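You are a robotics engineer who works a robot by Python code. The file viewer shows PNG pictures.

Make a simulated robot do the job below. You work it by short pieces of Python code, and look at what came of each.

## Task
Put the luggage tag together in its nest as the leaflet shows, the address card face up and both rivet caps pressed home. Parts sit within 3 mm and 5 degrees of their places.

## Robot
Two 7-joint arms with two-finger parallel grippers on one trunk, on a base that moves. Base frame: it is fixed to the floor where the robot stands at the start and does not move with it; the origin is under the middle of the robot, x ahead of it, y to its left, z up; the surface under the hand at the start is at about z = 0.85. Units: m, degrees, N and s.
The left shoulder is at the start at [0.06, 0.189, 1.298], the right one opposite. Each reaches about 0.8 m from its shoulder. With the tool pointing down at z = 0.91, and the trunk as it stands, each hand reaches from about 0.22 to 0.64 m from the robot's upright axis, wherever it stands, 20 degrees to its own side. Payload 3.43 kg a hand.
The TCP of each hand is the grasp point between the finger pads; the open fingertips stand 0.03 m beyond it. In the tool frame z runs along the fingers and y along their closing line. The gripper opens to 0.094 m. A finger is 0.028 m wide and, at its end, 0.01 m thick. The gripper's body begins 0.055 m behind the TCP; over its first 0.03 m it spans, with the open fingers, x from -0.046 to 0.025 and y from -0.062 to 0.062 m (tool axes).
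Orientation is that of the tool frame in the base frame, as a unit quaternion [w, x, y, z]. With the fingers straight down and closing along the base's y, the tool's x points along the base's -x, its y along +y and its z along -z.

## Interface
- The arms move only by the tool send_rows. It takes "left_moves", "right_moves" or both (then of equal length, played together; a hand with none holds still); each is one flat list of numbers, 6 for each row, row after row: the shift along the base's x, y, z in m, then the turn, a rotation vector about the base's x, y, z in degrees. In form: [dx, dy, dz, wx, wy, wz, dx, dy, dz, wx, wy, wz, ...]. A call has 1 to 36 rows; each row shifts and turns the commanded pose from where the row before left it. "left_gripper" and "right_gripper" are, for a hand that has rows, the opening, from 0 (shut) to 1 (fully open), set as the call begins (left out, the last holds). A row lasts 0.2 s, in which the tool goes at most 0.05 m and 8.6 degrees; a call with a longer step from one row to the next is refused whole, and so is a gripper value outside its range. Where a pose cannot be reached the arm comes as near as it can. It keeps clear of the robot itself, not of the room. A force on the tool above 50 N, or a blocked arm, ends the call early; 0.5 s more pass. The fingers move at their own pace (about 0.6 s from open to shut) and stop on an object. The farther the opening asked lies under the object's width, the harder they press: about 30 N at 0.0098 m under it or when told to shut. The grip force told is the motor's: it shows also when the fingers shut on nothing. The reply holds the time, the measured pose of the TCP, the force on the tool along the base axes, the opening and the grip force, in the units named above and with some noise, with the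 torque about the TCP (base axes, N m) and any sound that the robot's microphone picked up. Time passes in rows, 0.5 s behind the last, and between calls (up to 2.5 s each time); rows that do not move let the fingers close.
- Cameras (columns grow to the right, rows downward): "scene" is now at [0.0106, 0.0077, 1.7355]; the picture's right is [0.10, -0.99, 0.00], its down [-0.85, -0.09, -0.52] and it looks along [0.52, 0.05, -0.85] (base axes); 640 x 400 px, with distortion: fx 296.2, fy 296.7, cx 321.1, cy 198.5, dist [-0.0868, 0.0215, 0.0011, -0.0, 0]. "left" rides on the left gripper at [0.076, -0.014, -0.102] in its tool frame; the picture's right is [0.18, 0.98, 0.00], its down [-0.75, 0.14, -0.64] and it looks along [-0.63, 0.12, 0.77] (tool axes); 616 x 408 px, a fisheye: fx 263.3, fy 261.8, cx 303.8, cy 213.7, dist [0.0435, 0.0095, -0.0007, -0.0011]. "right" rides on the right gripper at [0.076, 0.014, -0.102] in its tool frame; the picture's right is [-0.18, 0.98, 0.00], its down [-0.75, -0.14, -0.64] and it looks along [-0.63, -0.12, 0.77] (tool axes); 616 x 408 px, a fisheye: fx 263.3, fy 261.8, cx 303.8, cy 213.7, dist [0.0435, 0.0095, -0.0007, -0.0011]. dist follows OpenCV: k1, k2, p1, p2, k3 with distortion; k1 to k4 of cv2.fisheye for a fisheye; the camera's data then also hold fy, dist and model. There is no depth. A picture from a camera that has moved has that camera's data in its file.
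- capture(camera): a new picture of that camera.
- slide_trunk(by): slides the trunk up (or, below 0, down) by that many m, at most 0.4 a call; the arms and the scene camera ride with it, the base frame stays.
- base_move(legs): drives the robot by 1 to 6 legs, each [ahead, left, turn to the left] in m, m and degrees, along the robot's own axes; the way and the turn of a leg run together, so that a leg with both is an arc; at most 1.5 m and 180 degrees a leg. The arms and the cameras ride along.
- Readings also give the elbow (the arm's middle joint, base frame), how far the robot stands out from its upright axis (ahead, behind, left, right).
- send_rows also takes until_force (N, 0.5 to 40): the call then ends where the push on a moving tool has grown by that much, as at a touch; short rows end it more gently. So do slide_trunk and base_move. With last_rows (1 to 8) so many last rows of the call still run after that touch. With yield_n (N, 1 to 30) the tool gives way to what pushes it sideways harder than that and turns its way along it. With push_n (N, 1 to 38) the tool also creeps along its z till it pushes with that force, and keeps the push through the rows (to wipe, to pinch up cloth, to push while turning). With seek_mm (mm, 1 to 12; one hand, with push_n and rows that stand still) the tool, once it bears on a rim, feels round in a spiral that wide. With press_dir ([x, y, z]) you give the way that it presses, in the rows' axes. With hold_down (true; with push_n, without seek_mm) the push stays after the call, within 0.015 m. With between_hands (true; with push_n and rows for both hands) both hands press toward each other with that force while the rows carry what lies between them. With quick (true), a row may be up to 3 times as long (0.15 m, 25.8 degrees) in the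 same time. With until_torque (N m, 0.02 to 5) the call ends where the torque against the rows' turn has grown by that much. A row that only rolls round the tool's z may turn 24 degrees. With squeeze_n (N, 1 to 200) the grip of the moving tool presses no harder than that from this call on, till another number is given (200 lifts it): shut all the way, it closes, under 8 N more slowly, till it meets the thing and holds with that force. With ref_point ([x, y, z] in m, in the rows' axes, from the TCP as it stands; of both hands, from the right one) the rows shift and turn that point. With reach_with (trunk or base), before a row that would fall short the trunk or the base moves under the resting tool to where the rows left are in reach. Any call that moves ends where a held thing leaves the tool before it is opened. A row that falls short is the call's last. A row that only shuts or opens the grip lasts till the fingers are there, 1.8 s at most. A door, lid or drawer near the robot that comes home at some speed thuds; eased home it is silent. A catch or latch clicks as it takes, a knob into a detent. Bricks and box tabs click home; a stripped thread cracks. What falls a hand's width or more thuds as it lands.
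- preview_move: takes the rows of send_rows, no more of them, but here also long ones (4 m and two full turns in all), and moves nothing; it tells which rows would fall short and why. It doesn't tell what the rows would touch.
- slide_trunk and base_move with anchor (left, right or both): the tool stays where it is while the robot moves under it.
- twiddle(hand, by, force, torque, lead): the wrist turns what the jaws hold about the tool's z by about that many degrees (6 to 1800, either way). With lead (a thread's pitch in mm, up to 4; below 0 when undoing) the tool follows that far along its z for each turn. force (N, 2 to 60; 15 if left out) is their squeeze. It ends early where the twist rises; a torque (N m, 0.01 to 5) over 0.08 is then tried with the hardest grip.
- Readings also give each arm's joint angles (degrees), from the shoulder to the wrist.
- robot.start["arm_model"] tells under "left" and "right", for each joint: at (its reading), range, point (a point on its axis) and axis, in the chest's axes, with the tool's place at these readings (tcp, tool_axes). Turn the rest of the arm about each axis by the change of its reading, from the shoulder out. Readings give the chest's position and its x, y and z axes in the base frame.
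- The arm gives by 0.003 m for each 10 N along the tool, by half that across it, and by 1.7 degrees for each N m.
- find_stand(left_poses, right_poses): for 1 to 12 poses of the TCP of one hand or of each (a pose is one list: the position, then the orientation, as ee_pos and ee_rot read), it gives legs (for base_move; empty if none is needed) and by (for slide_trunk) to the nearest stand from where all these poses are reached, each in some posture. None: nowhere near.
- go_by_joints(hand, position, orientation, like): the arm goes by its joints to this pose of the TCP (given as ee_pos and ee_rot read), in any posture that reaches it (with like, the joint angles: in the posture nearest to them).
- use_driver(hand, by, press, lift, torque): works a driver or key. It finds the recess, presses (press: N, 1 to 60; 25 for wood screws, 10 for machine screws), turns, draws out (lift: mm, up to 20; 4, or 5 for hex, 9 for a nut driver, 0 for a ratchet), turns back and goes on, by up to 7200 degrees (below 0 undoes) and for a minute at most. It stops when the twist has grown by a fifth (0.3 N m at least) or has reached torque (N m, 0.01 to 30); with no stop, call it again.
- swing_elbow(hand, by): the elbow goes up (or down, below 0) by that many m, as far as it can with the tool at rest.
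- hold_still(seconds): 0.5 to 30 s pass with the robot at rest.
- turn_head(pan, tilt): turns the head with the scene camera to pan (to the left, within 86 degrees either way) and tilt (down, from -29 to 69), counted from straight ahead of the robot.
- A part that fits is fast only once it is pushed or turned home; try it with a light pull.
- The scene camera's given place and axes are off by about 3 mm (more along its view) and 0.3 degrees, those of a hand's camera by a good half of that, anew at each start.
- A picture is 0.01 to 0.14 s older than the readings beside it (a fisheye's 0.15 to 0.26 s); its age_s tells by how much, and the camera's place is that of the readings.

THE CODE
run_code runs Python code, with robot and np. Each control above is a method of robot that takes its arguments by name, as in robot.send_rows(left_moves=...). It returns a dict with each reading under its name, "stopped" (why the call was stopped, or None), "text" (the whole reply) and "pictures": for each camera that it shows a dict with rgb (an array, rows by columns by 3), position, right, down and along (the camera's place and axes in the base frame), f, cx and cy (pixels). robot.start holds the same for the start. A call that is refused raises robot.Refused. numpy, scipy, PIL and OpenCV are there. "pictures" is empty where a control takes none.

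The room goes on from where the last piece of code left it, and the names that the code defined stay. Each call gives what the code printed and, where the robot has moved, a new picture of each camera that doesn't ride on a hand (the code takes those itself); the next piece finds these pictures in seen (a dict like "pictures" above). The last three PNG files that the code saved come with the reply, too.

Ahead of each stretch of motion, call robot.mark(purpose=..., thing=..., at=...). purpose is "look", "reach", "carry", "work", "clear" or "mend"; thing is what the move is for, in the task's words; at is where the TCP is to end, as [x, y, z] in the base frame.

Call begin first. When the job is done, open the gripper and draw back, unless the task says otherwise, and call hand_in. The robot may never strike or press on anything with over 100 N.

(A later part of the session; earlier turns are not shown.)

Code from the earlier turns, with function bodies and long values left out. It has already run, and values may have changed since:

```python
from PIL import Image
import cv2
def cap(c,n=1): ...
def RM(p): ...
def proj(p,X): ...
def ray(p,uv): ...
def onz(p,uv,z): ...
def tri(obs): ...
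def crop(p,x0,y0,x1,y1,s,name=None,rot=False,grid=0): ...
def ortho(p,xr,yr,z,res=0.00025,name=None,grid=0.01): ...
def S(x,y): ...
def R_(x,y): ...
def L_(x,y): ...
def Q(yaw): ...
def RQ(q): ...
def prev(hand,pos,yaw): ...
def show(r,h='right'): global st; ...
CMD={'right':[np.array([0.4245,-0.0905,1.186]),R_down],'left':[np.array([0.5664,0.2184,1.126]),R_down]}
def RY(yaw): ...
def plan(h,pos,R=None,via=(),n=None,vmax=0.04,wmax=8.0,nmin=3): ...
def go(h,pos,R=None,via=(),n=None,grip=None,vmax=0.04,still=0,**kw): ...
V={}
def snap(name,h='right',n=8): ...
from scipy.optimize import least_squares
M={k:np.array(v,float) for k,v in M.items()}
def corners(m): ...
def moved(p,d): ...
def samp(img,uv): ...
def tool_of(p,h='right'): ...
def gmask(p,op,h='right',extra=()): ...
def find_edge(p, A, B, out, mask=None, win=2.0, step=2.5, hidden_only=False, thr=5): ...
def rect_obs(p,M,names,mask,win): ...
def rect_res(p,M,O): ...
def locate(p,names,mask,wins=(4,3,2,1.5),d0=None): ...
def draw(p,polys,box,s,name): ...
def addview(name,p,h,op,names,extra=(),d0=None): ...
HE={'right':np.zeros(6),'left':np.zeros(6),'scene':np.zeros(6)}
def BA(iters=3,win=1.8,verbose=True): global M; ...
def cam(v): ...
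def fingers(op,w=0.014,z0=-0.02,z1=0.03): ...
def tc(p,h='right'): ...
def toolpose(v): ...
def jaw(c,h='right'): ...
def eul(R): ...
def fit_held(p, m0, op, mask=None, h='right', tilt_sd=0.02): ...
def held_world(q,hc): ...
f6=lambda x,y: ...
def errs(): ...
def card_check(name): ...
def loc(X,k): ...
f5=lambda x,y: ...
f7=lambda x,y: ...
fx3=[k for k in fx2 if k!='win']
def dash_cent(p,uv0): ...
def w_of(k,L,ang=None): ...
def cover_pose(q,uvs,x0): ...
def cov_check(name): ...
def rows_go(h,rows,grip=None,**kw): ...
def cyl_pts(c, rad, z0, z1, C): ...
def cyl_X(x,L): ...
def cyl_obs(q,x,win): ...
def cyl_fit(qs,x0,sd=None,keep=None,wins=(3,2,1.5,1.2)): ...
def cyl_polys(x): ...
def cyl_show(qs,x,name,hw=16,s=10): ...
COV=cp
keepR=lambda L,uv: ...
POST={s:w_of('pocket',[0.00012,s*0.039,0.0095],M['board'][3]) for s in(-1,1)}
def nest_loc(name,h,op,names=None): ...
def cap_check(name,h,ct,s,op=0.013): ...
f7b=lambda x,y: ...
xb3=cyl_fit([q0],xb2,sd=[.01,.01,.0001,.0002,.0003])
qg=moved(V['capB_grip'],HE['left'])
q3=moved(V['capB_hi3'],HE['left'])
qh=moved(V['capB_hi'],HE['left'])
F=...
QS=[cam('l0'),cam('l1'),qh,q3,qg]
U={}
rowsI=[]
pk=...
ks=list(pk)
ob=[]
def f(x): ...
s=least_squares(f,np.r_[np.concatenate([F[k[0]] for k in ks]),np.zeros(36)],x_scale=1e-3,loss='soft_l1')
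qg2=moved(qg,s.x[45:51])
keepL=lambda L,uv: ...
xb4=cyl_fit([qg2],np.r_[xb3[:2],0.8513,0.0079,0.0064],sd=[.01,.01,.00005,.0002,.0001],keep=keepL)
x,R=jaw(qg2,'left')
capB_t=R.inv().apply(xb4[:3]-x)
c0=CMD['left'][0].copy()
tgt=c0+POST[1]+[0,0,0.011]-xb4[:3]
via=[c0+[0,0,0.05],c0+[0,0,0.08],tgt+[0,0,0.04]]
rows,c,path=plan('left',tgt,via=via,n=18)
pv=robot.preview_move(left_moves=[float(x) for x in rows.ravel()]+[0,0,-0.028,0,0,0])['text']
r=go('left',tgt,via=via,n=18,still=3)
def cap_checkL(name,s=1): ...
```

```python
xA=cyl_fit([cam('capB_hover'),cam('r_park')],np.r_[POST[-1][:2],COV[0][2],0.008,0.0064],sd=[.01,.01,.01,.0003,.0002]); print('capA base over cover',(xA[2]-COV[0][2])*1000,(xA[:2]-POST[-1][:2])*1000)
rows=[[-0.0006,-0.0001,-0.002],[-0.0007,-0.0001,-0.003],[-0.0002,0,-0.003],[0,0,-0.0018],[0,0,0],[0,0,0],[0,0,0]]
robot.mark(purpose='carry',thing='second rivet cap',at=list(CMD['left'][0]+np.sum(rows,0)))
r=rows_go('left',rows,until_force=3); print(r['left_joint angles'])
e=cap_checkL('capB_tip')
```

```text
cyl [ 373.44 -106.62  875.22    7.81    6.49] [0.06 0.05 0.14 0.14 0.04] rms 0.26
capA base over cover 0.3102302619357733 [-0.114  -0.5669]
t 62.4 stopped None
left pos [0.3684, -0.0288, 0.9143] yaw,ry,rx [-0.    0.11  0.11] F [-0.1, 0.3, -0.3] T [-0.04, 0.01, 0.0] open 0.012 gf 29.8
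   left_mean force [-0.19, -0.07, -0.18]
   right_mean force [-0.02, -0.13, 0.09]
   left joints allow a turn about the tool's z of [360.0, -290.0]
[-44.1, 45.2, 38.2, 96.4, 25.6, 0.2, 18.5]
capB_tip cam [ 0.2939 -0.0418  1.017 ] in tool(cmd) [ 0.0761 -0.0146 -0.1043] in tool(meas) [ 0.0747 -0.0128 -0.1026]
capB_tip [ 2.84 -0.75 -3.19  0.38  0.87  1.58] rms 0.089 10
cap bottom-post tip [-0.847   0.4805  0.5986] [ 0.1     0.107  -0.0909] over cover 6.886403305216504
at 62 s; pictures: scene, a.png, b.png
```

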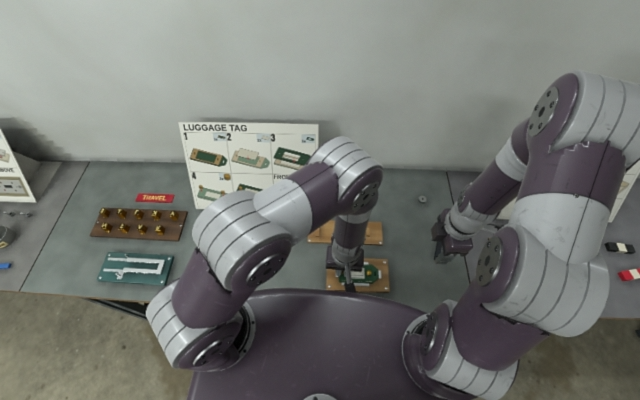

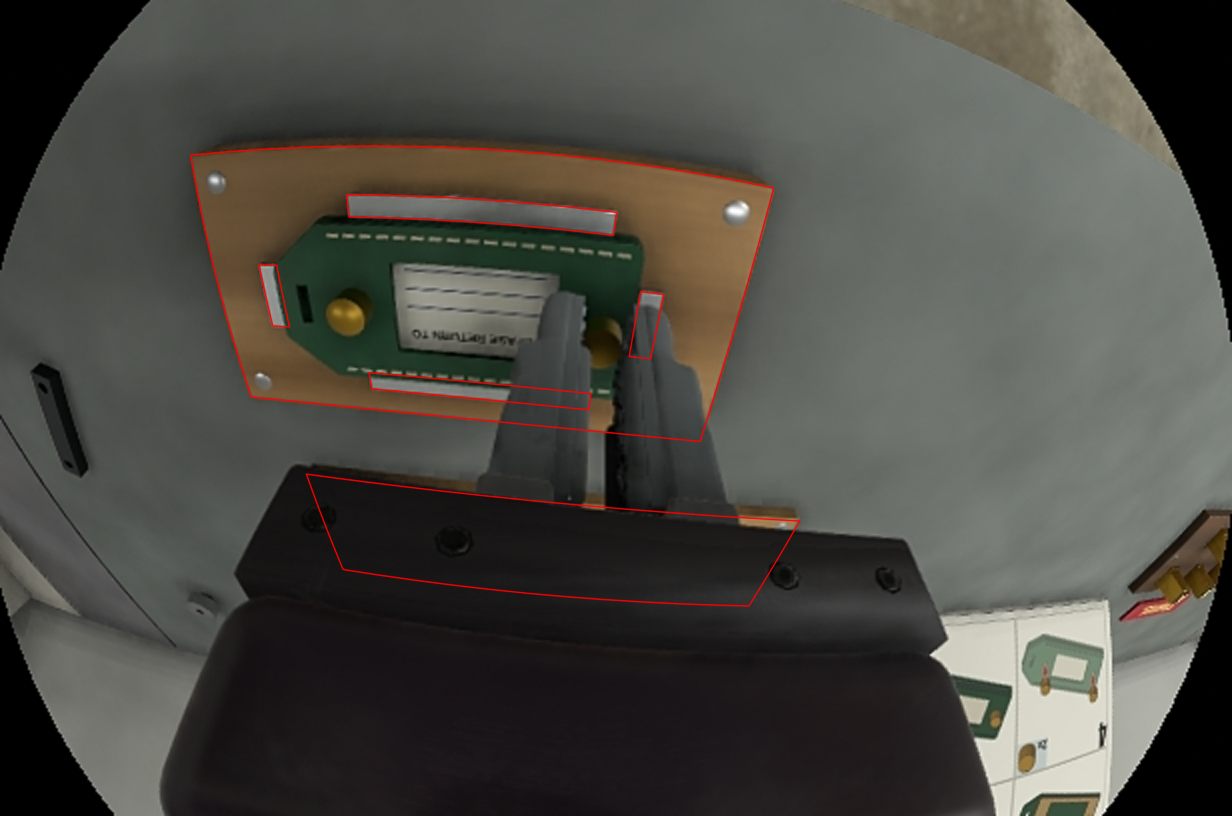

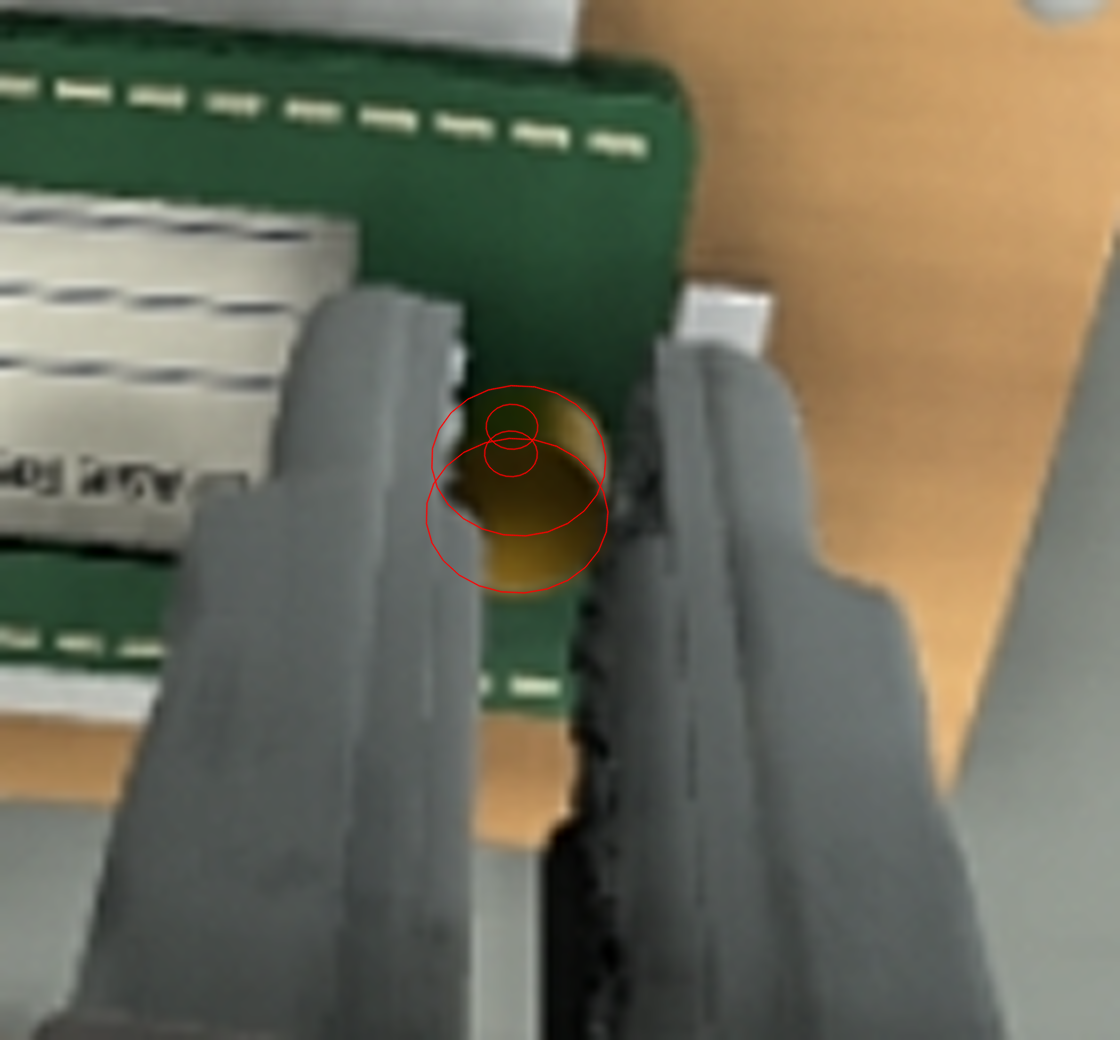

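```python
POST[1]=POST[1]+[0,-0.0003,0]
rows=[[0.0006,-0.0006,-0.001],[0.00015,-0.0001,-0.0012],[0,0,-0.0012],[0,0,0],[0,0,0]]
robot.mark(purpose='carry',thing='second rivet cap',at=list(CMD['left'][0]+np.sum(rows,0)))
r=rows_go('left',rows,until_force=5); print(r['left_joint angles'])
e=cap_checkL('capB_in')
```

```text
t 63.8 stopped None
left pos [0.3691, -0.0276, 0.9109] yaw,ry,rx [-0.    0.11  0.11] F [-0.1, -0.7, -0.2] T [0.0, -0.03, 0.0] open 0.012 gf 30.1
   left_mean force [-0.16, -0.11, 0.08]
   right_mean force [-0.04, 0.0, 0.09]
   left joints allow a turn about the tool's z of [360.0, -290.0]
[-44.0, 45.6, 38.4, 95.7, 25.6, 0.2, 18.5]
capB_in cam [ 0.2941 -0.0423  1.0149] in tool(cmd) [ 0.0766 -0.0144 -0.1056] in tool(meas) [ 0.0752 -0.0145 -0.1039]
capB_in [ 3.09 -0.76 -1.84 -2.08  1.5   0.98] rms 0.101 10
cap bottom-post tip [ 0.0996  0.4846 -2.5968] [ 0.0538  0.1306 -0.1506] over cover 3.6910363282195435
at 64 s; pictures: scene, a.png, b.png
```

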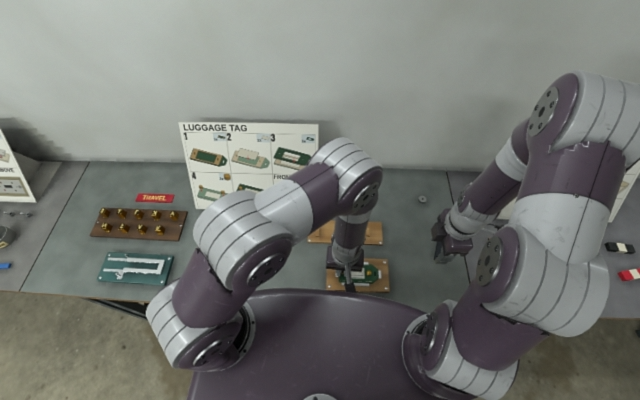

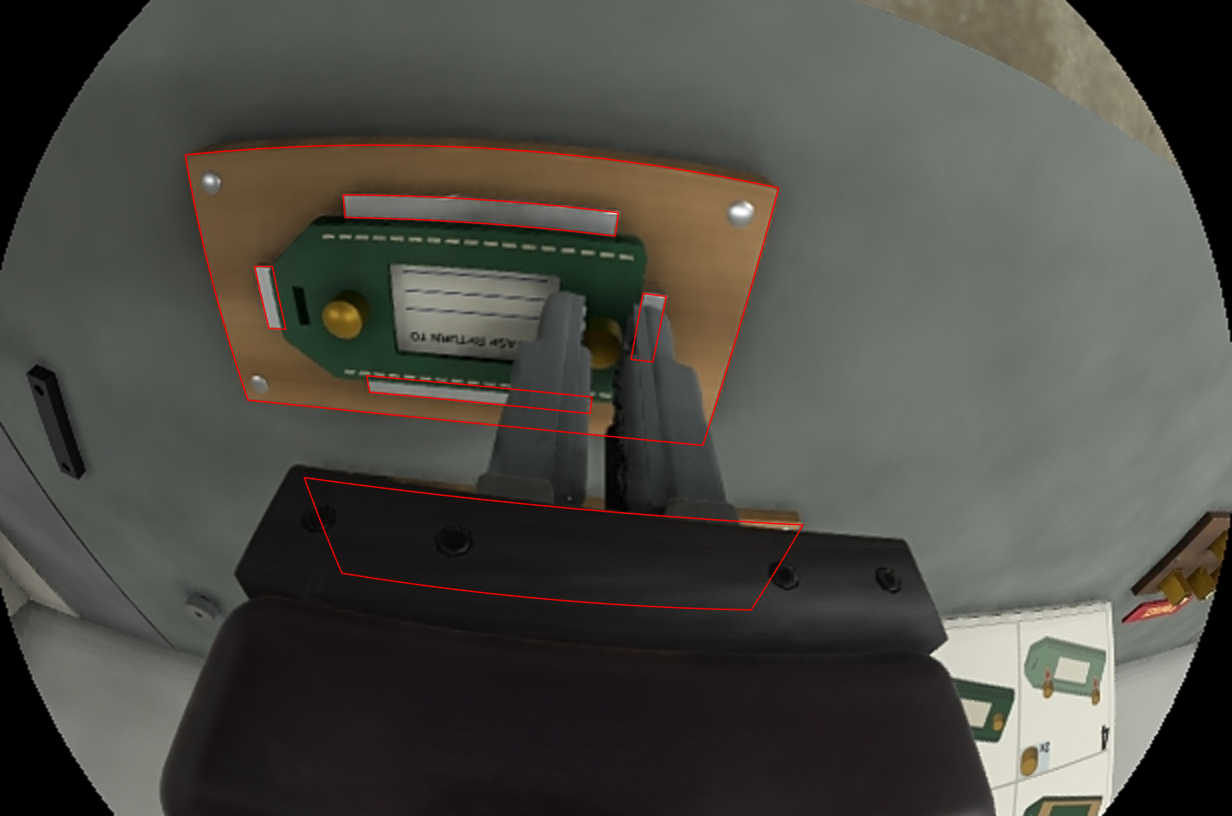

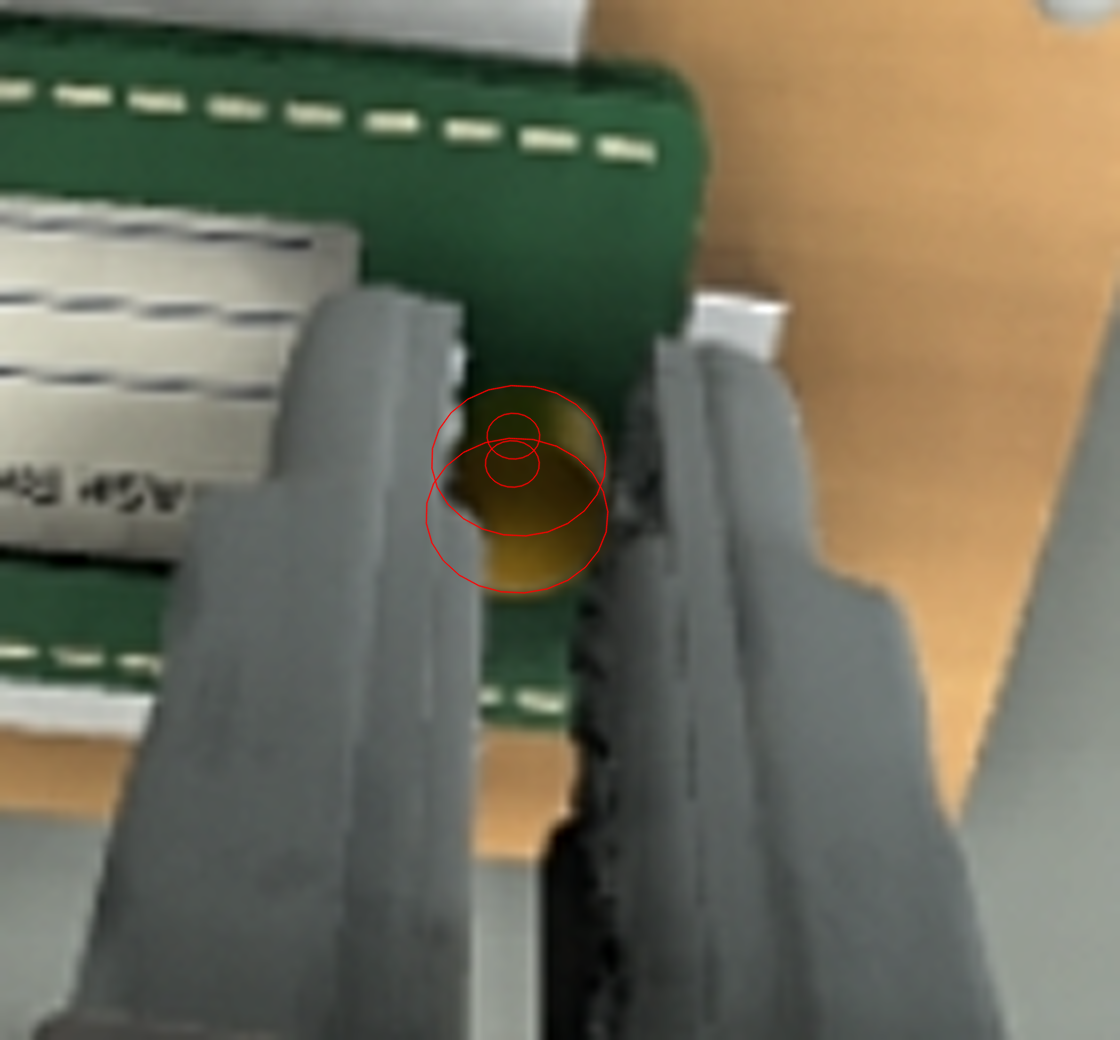

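```python
robot.mark(purpose='work',thing='second rivet cap',at=list(CMD['left'][0]+[0,-0.0004,-0.0037]))
r=rows_go('left',[[-0.0001,-0.0004,0]]+[[0,0,0]]*6,push_n=25); print(r['left_joint angles'])
e=cap_checkL('capB_press')
```

```text
t 65.3 stopped None
left pos [0.3698, -0.0291, 0.9033] yaw,ry,rx [-0.   -0.11 -0.11] F [0.5, 2.6, 24.8] T [0.07, -0.03, 0.02] open 0.0121 gf 29.9
   left_mean force [0.69, 1.65, 18.33]
   right_mean force [-0.04, -0.07, -0.06]
   left joints allow a turn about the tool's z of [360.0, -290.0]
   heard snap
[-44.1, 46.2, 40.6, 92.9, 25.7, 0.1, 18.5]
capB_press cam [ 0.2933 -0.0426  1.0058] in tool(cmd) [ 0.0773 -0.0143 -0.0965] in tool(meas) [ 0.0763 -0.0137 -0.1026]
capB_press [ 2.98 -0.55 -2.58 -1.66  1.34  1.33] rms 0.091 10
cap bottom-post tip [ -0.3152  -0.0363 -10.6302] [ 0.165  -0.1619 -0.2365] over cover -4.342345485286669
at 65 s; pictures: scene, a.png, b.png
```

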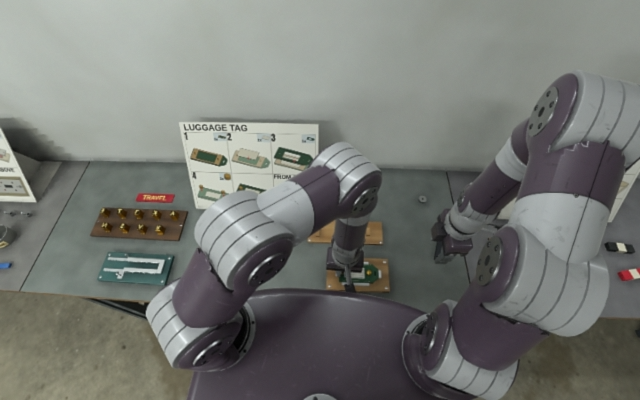

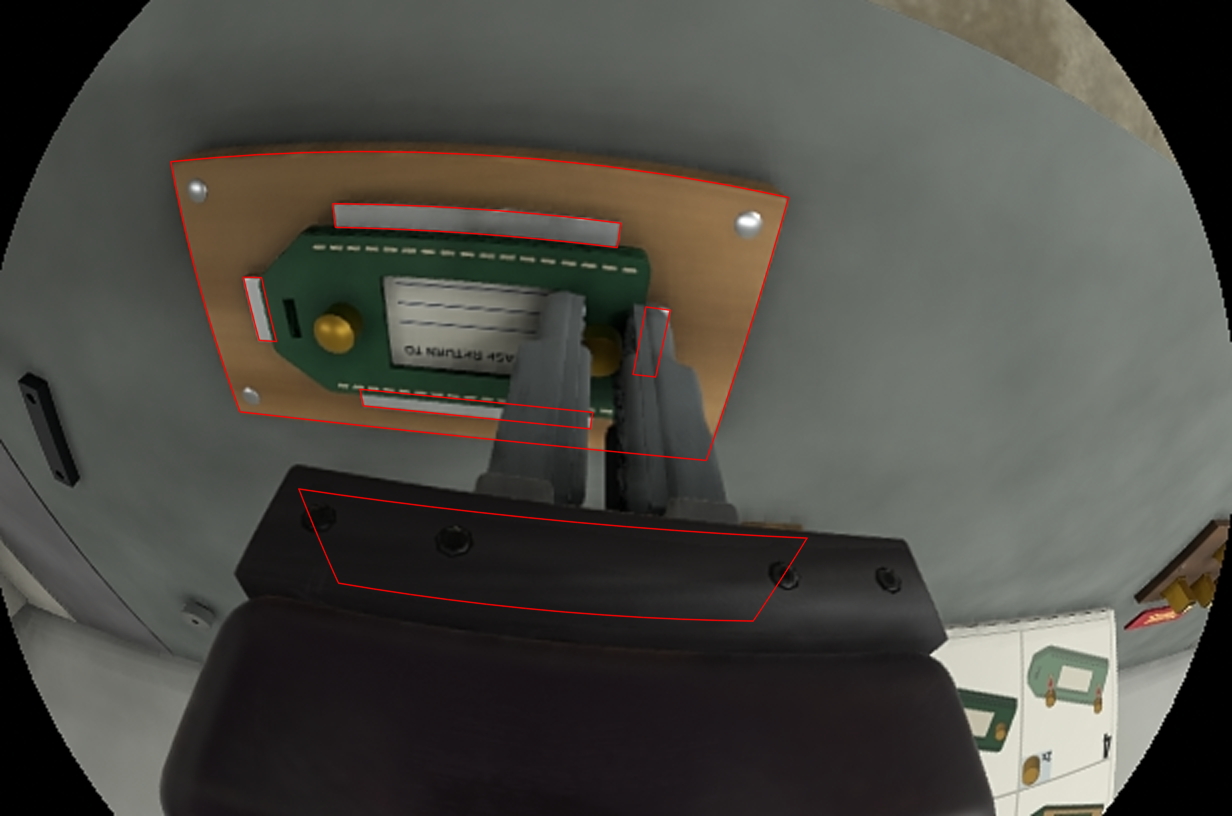

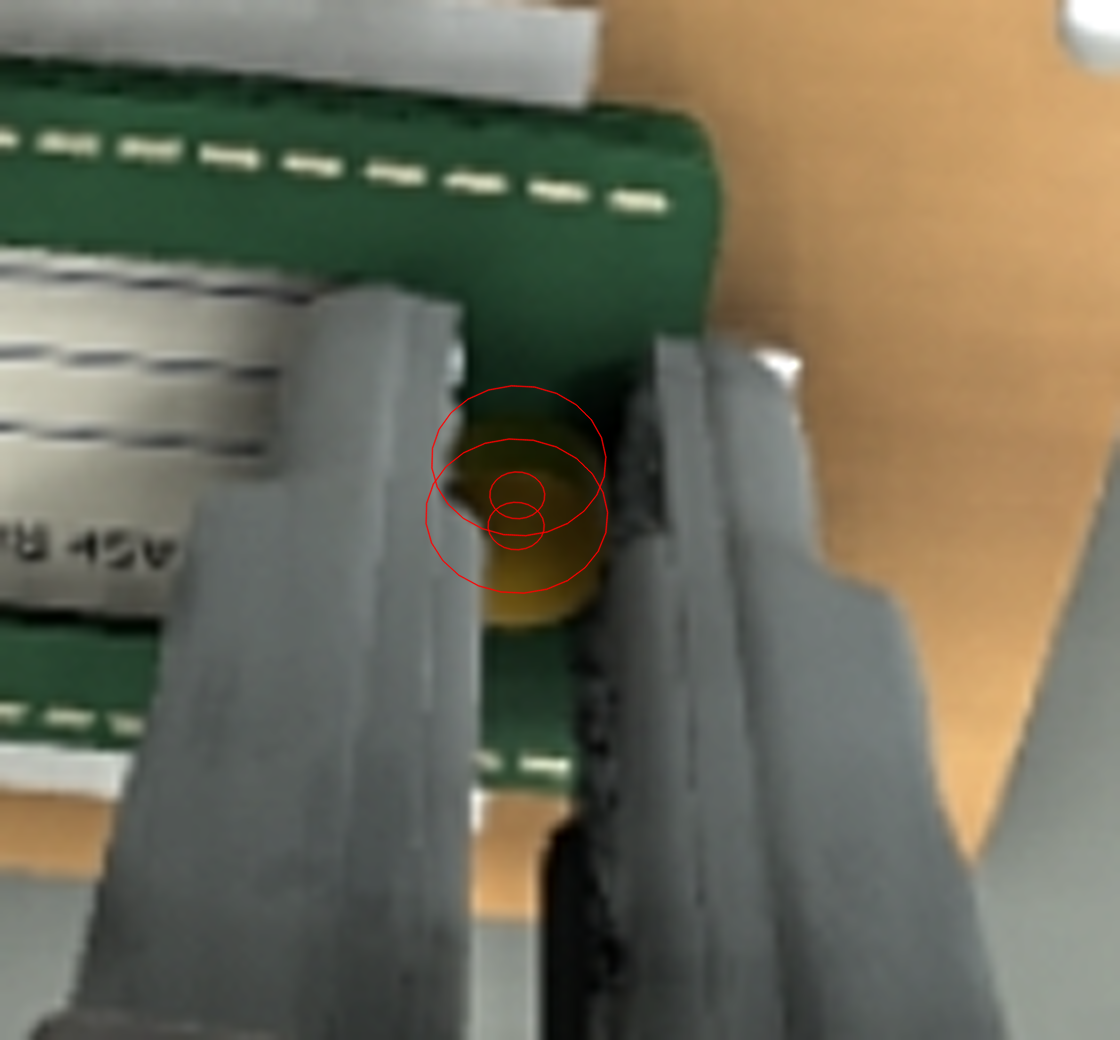

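```python
CMD['left'][0][2]=0.9025-0.0066
robot.mark(purpose='work',thing='second rivet cap',at=list(CMD['left'][0]+[0,0,0.0082]))
r=rows_go('left',[[0,0,0.003],[0,0,0.003],[0,0,0.0022],[0,0,0],[0,0,0],[0,0,0]])
e=cap_checkL('capB_pull')
ims=[crop(V[v],110,85,350,220,5) for v in('capB_press','capB_pull')]
Image.fromarray(np.clip(np.vstack(ims)*1.5,0,255).astype(np.uint8)).save('a.png')
a=cv2.cvtColor(V['capB_press']['rgb'],cv2.COLOR_RGB2GRAY); b=cv2.cvtColor(V['capB_pull']['rgb'],cv2.COLOR_RGB2GRAY)
pt=np.array([[314,135],[160,123],[167,167],[195,140],[208,176],[374,112],[98,95],[309,112],[125,198]],np.float32).reshape(-1,1,2)
p2,s_,e_=cv2.calcOpticalFlowPyrLK(a,b,pt,None,winSize=(11,11),maxLevel=1); print('tag (5), nest (4) shift in picture',(p2-pt)[:,0].round(2).tolist())
```

```text
t 66.6 stopped None
left pos [0.3702, -0.0289, 0.9038] yaw,ry,rx [ 0.    0.23 -0.  ] F [-0.9, 0.9, 2.7] T [0.02, -0.03, 0.01] open 0.0121 gf 30.0
   left_mean force [-0.78, -0.07, 1.95]
   right_mean force [0.07, -0.14, -0.02]
   left joints allow a turn about the tool's z of [360.0, -290.0]
capB_pull cam [ 0.2932 -0.0421  1.0049] in tool(cmd) [ 0.0774 -0.0138 -0.1008] in tool(meas) [ 0.0774 -0.0132 -0.1008]
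capB_pull [ 2.29  0.97 -2.82 -0.82  1.08  2.55] rms 0.082 10
cap bottom-post tip [  0.1751   0.0741 -10.6558] [ 0.1073  0.0698 -0.162 ] over cover -4.367969944620631
tag (5), nest (4) shift in picture [[0.3799999952316284, -0.05999999865889549], [-0.009999999776482582, -0.1899999976158142], [-0.1599999964237213, -0.10000000149011612], [-0.14000000059604645, -0.1899999976158142], [-0.09000000357627869, 0.05000000074505806], [-0.12999999523162842, -1.0], [-0.3199999928474426, -0.38999998569488525], [0.3400000035762787, -1.350000023841858], [-0.3400000035762787, -0.07999999821186066]]
at 67 s; pictures: scene, b.png, a.png
```

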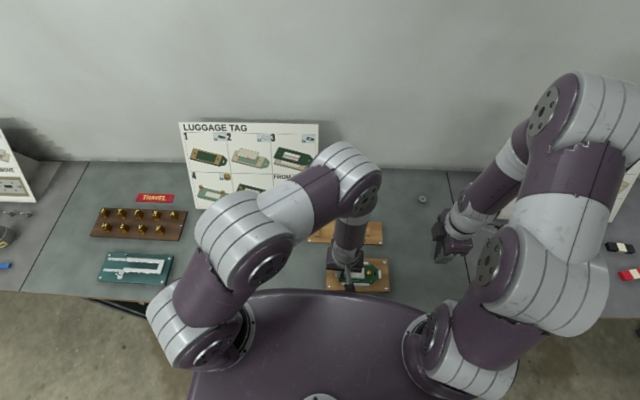

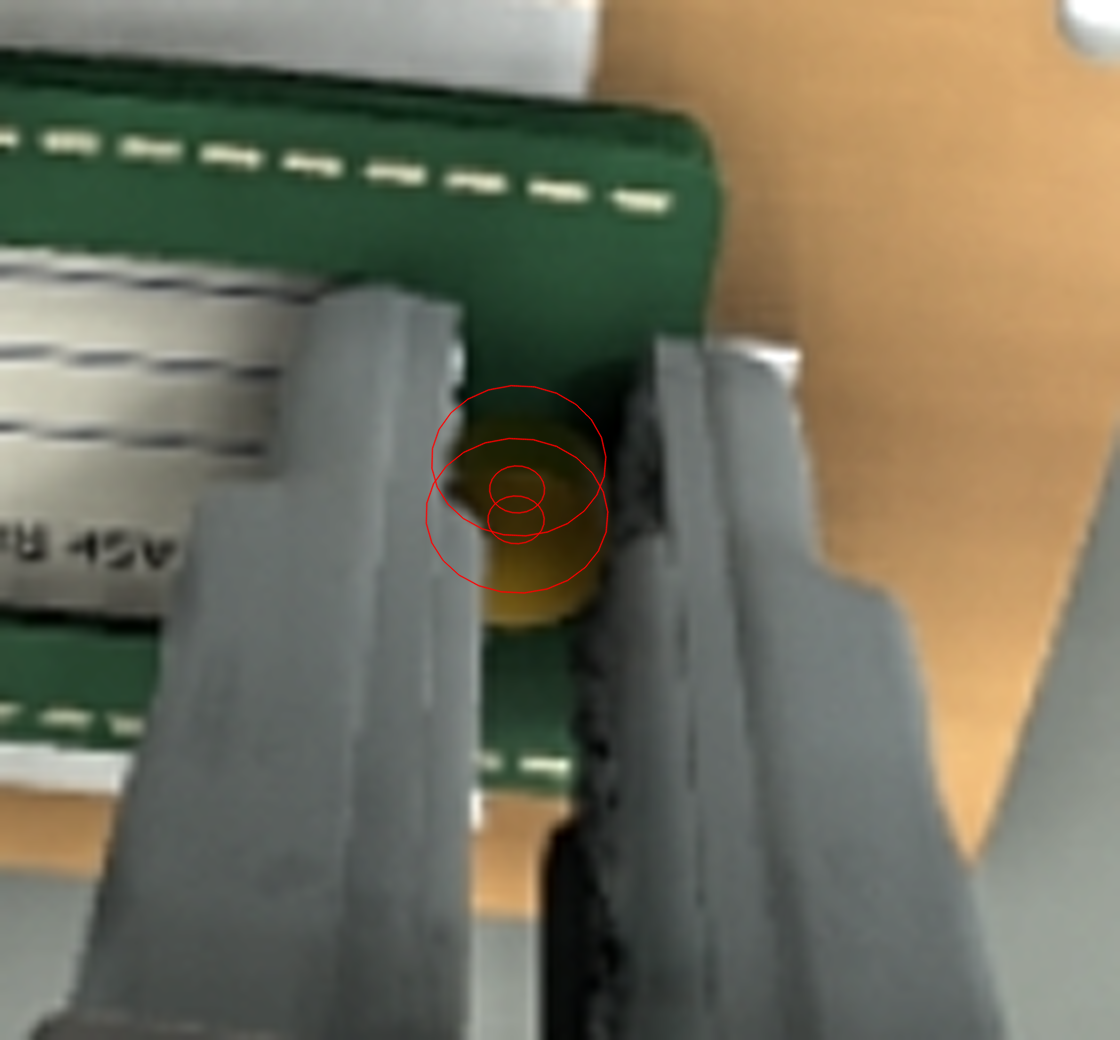

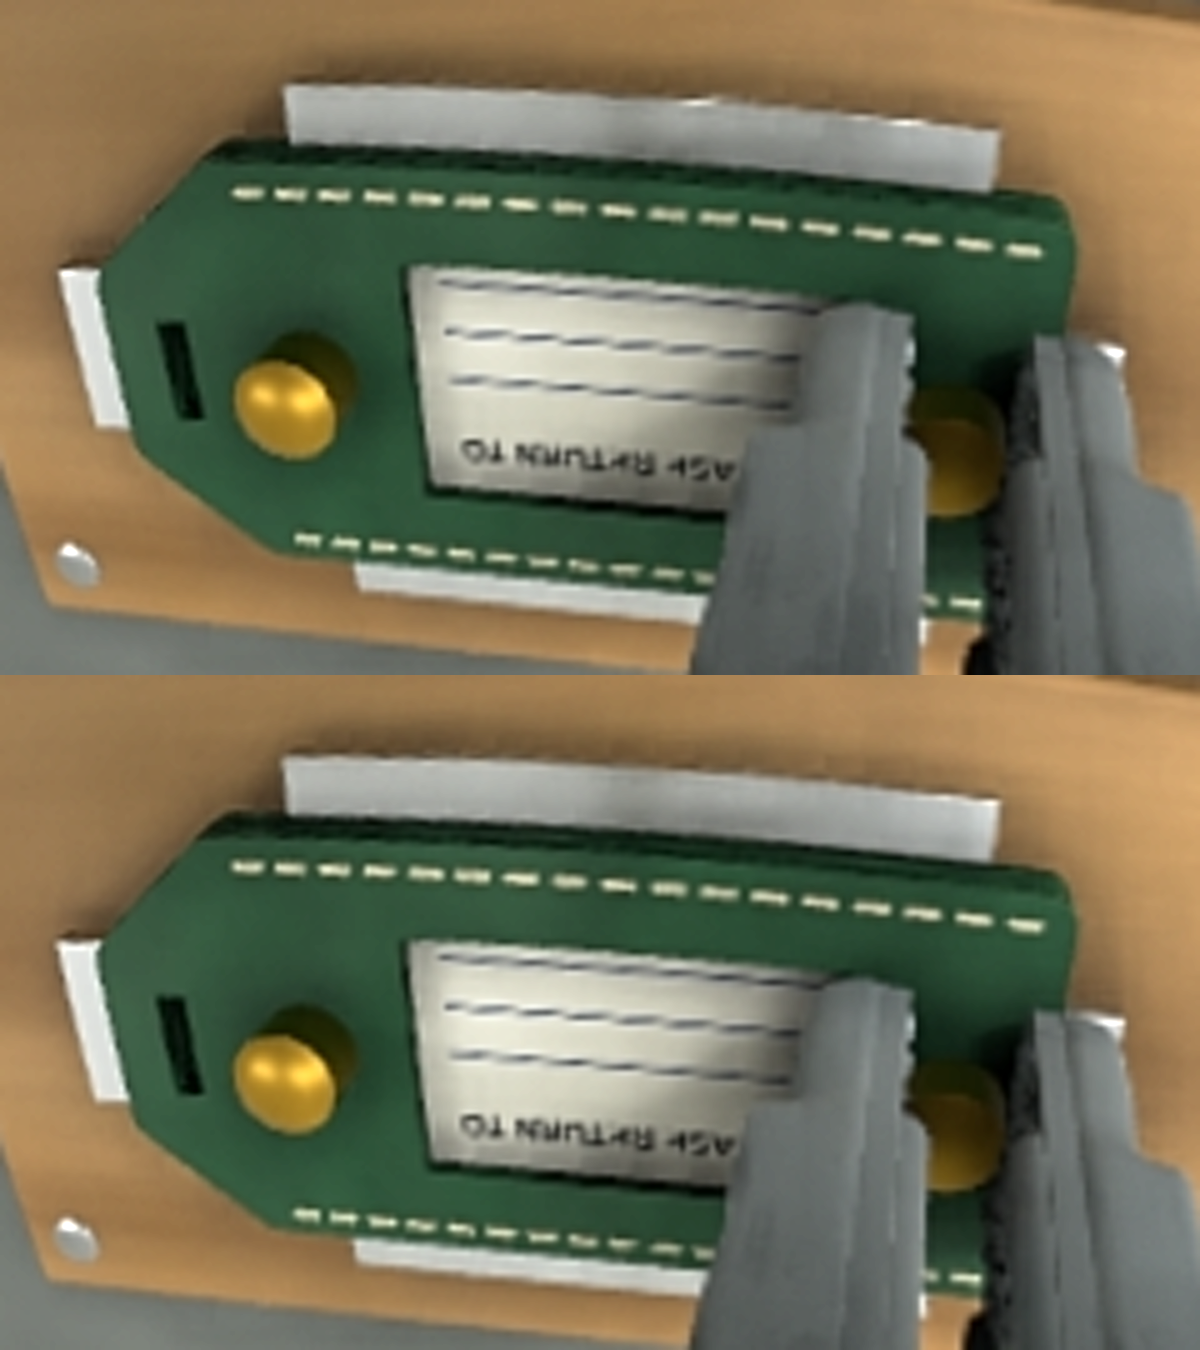

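```python
robot.mark(purpose='work',thing='second rivet cap',at=list(CMD['left'][0]+[0,0,0.0022]))
r=rows_go('left',[[-0.0003,0,0.0022],[0,0,0],[0,0,0]])
e=cap_checkL('capB_pull2')
b=cv2.cvtColor(V['capB_pull2']['rgb'],cv2.COLOR_RGB2GRAY)
p2,s_,e_=cv2.calcOpticalFlowPyrLK(a,b,pt,None,winSize=(11,11),maxLevel=1); print('tag (5), nest (4) shift in picture\n',(p2-pt)[:,0].round(2))
ims=[crop(V[v],110,85,350,220,5) for v in('capB_press','capB_pull2')]
Image.fromarray(np.clip(np.vstack(ims)*1.5,0,255).astype(np.uint8)).save('a.png')
```

```text
t 67.4 stopped None
left pos [0.3698, -0.0287, 0.9047] yaw,ry,rx [0.11 0.23 0.11] F [0.8, 1.8, -0.4] T [0.08, -0.01, 0.05] open 0.0121 gf 30.5
   left_mean force [0.0, 1.16, -0.33]
   right_mean force [-0.09, 0.16, -0.4]
   left joints allow a turn about the tool's z of [360.0, -290.0]
capB_pull2 cam [ 0.2937 -0.0439  1.0077] in tool(cmd) [ 0.0766 -0.0156 -0.1014] in tool(meas) [ 0.0765 -0.0148 -0.1027]
capB_pull2 [ 3.39 -0.37 -1.83  0.4   2.66  2.97] rms 0.087 10
cap bottom-post tip [ 0.0145 -0.402  -9.4679] [ 0.1344  0.0939 -0.0428] over cover -3.18009757605231
tag (5), nest (4) shift in picture
 [[ 0.27 -0.01]
 [ 0.22 -0.27]
 [ 0.21 -0.35]
 [ 0.17 -0.07]
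 [ 0.07 -0.14]
 [ 0.07 -1.16]
 [ 1.2  -0.73]
 [ 1.29 -1.79]
 [ 0.69 -0.59]]
at 67 s; pictures: scene, b.png, a.png
```

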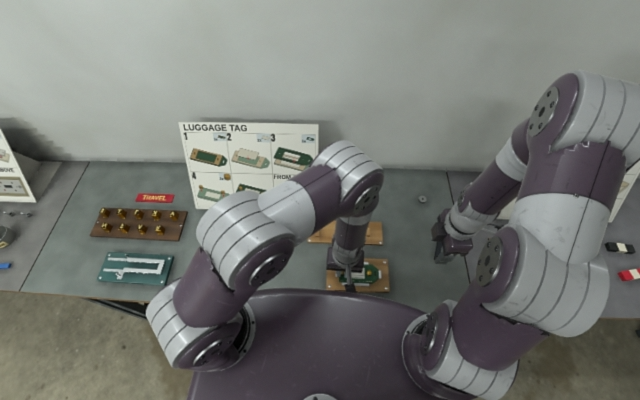

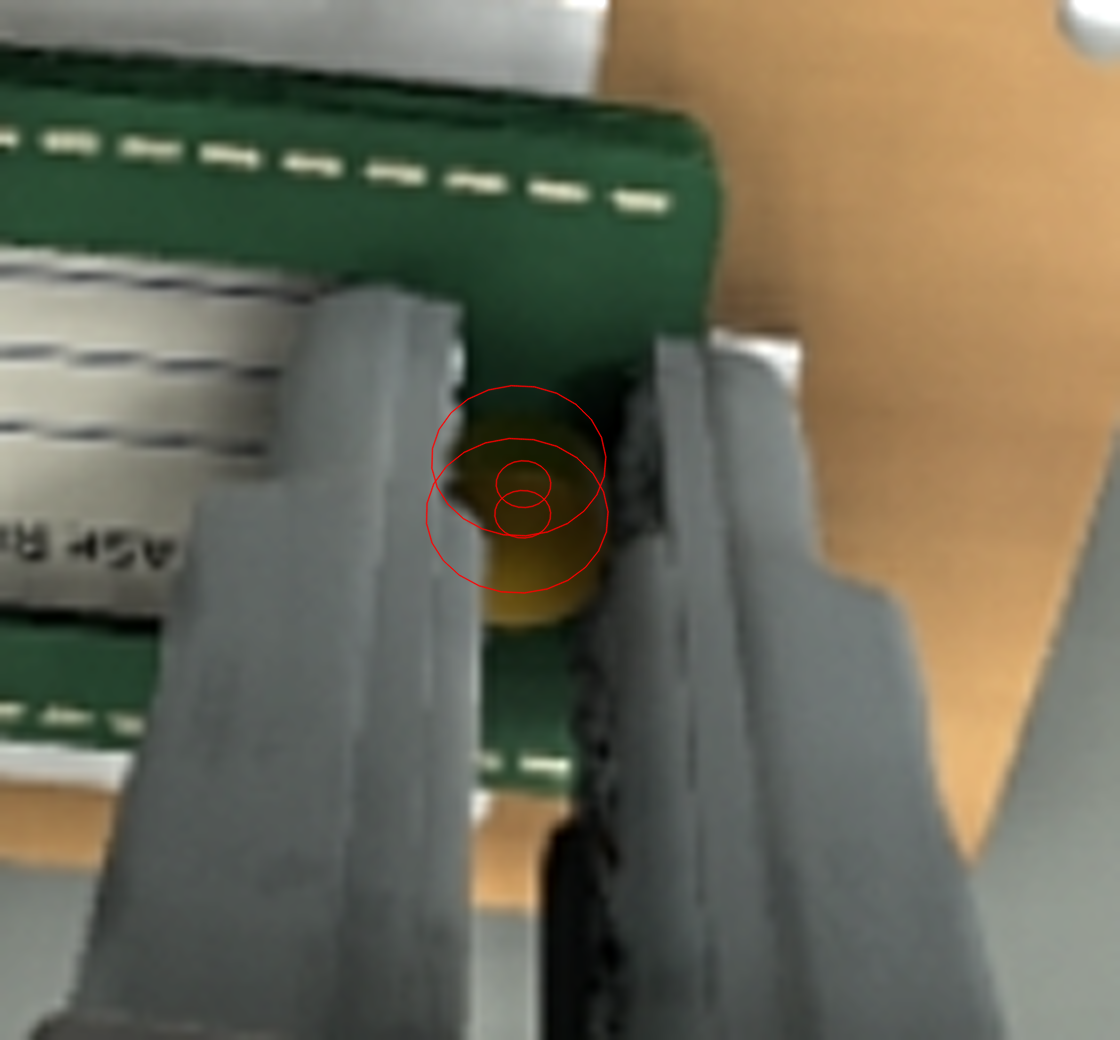

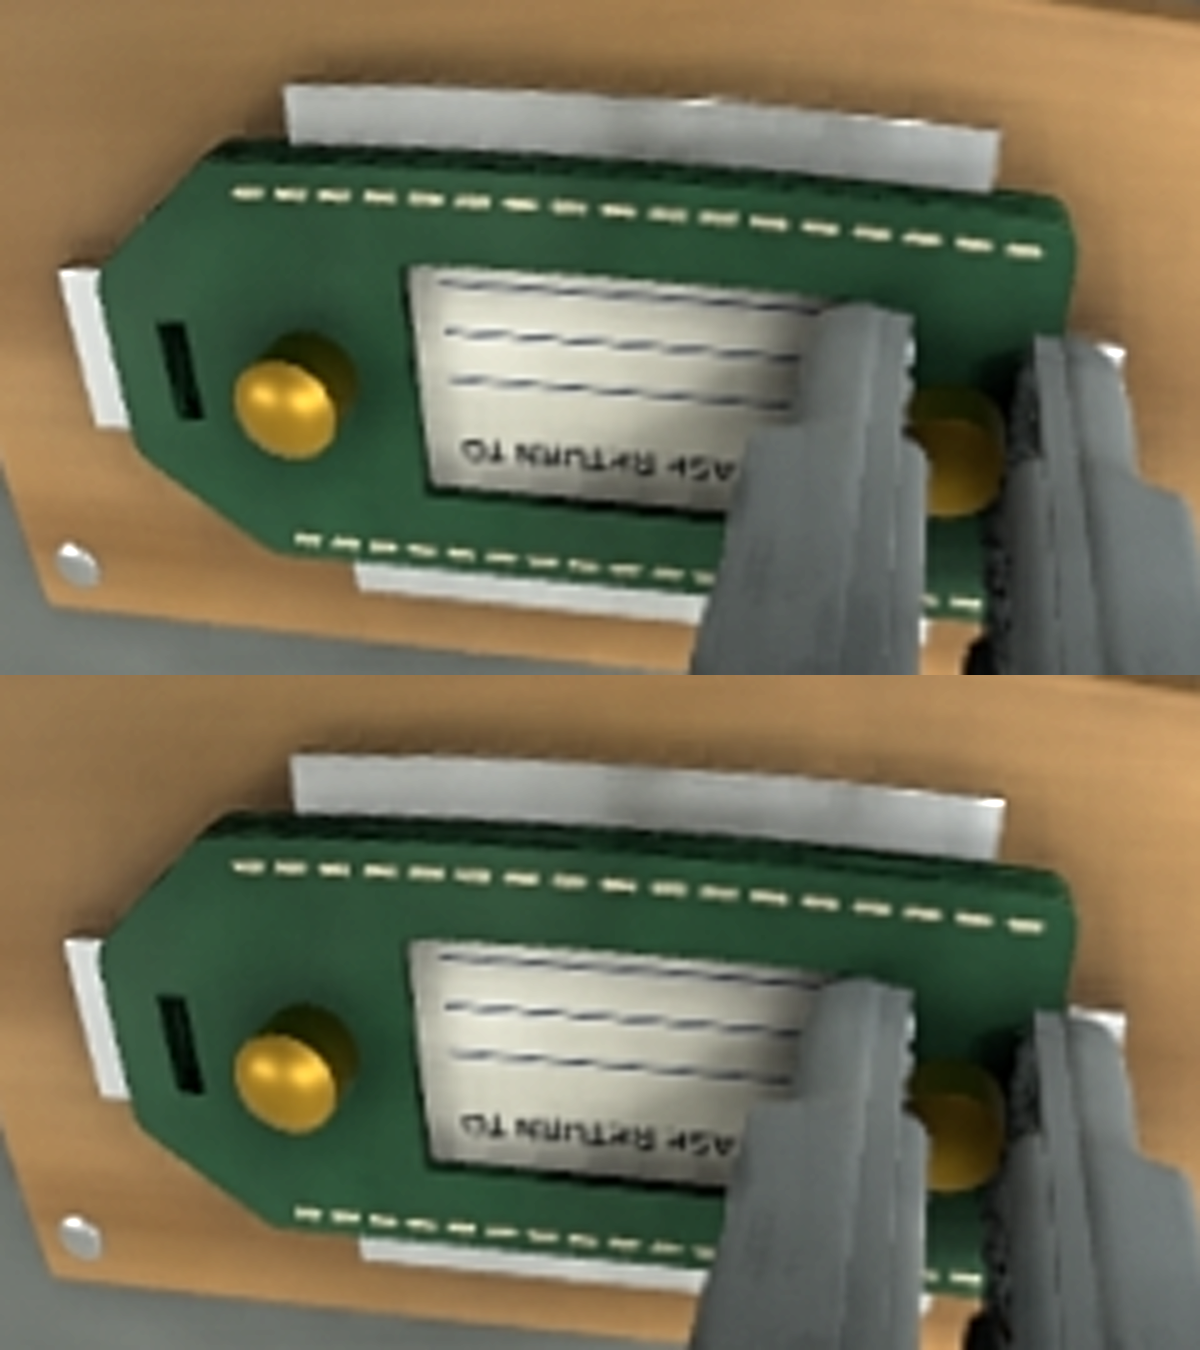

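```python
robot.mark(purpose='work',thing='second rivet cap',at=list(CMD['left'][0]+[0,0.0005,-0.0014]))
r=rows_go('left',[[0,0.0005,-0.0014],[0,0,0]])
rows=[[0,0,0],[0,0,0],[0,0,0.005],[0,0,0.012],[0,0,0.016],[0,0,0.012]]
print(robot.preview_move(left_moves=[float(x) for rr in rows for x in rr+[0,0,0]])['text'])
robot.mark(purpose='clear',thing='second rivet cap',at=list(CMD['left'][0]+np.sum(rows,0)))
r=rows_go('left',rows,grip=0.05/0.094); print(r['left_joint angles'])
q=nest_loc('l_up','left',0.05,names=[k for k in fx3 if k!='wfar'])
crop(q,130,70,400,220,5,'a.png',rot=True)
ortho(q,(0.315,0.435),(-0.175,0.025),0.875,0.00016,'b.png',0.01)
```

```text
t 67.9 stopped None
left pos [0.3672, -0.0279, 0.9027] yaw,ry,rx [ 0.11  0.23 -0.  ] F [0.0, -0.1, -0.1] T [0.02, 0.03, 0.01] open 0.0121 gf 29.9
   left joints allow a turn about the tool's z of [360.0, -290.0]
every row is in reach
t 69.8 stopped None
left pos [0.369, -0.0297, 0.9501] yaw,ry,rx [ 0.11  0.23 -0.  ] F [-0.5, 0.2, 0.6] T [0.02, -0.02, -0.03] open 0.05 gf 0.0
   left joints allow a turn about the tool's z of [360.0, -290.0]
[-44.3, 46.9, 22.3, 110.7, 25.1, 0.2, 19.3]
l_up cam [ 0.2939 -0.0449  1.0538] in tool(cmd) [ 0.0764 -0.0171 -0.1039] in tool(meas) [ 0.0755 -0.015  -0.1034]
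l_up [ 3.85 -1.17 -0.37  1.59  3.62  3.51] rms 0.077 14
at 70 s; pictures: scene, a.png, b.png
```

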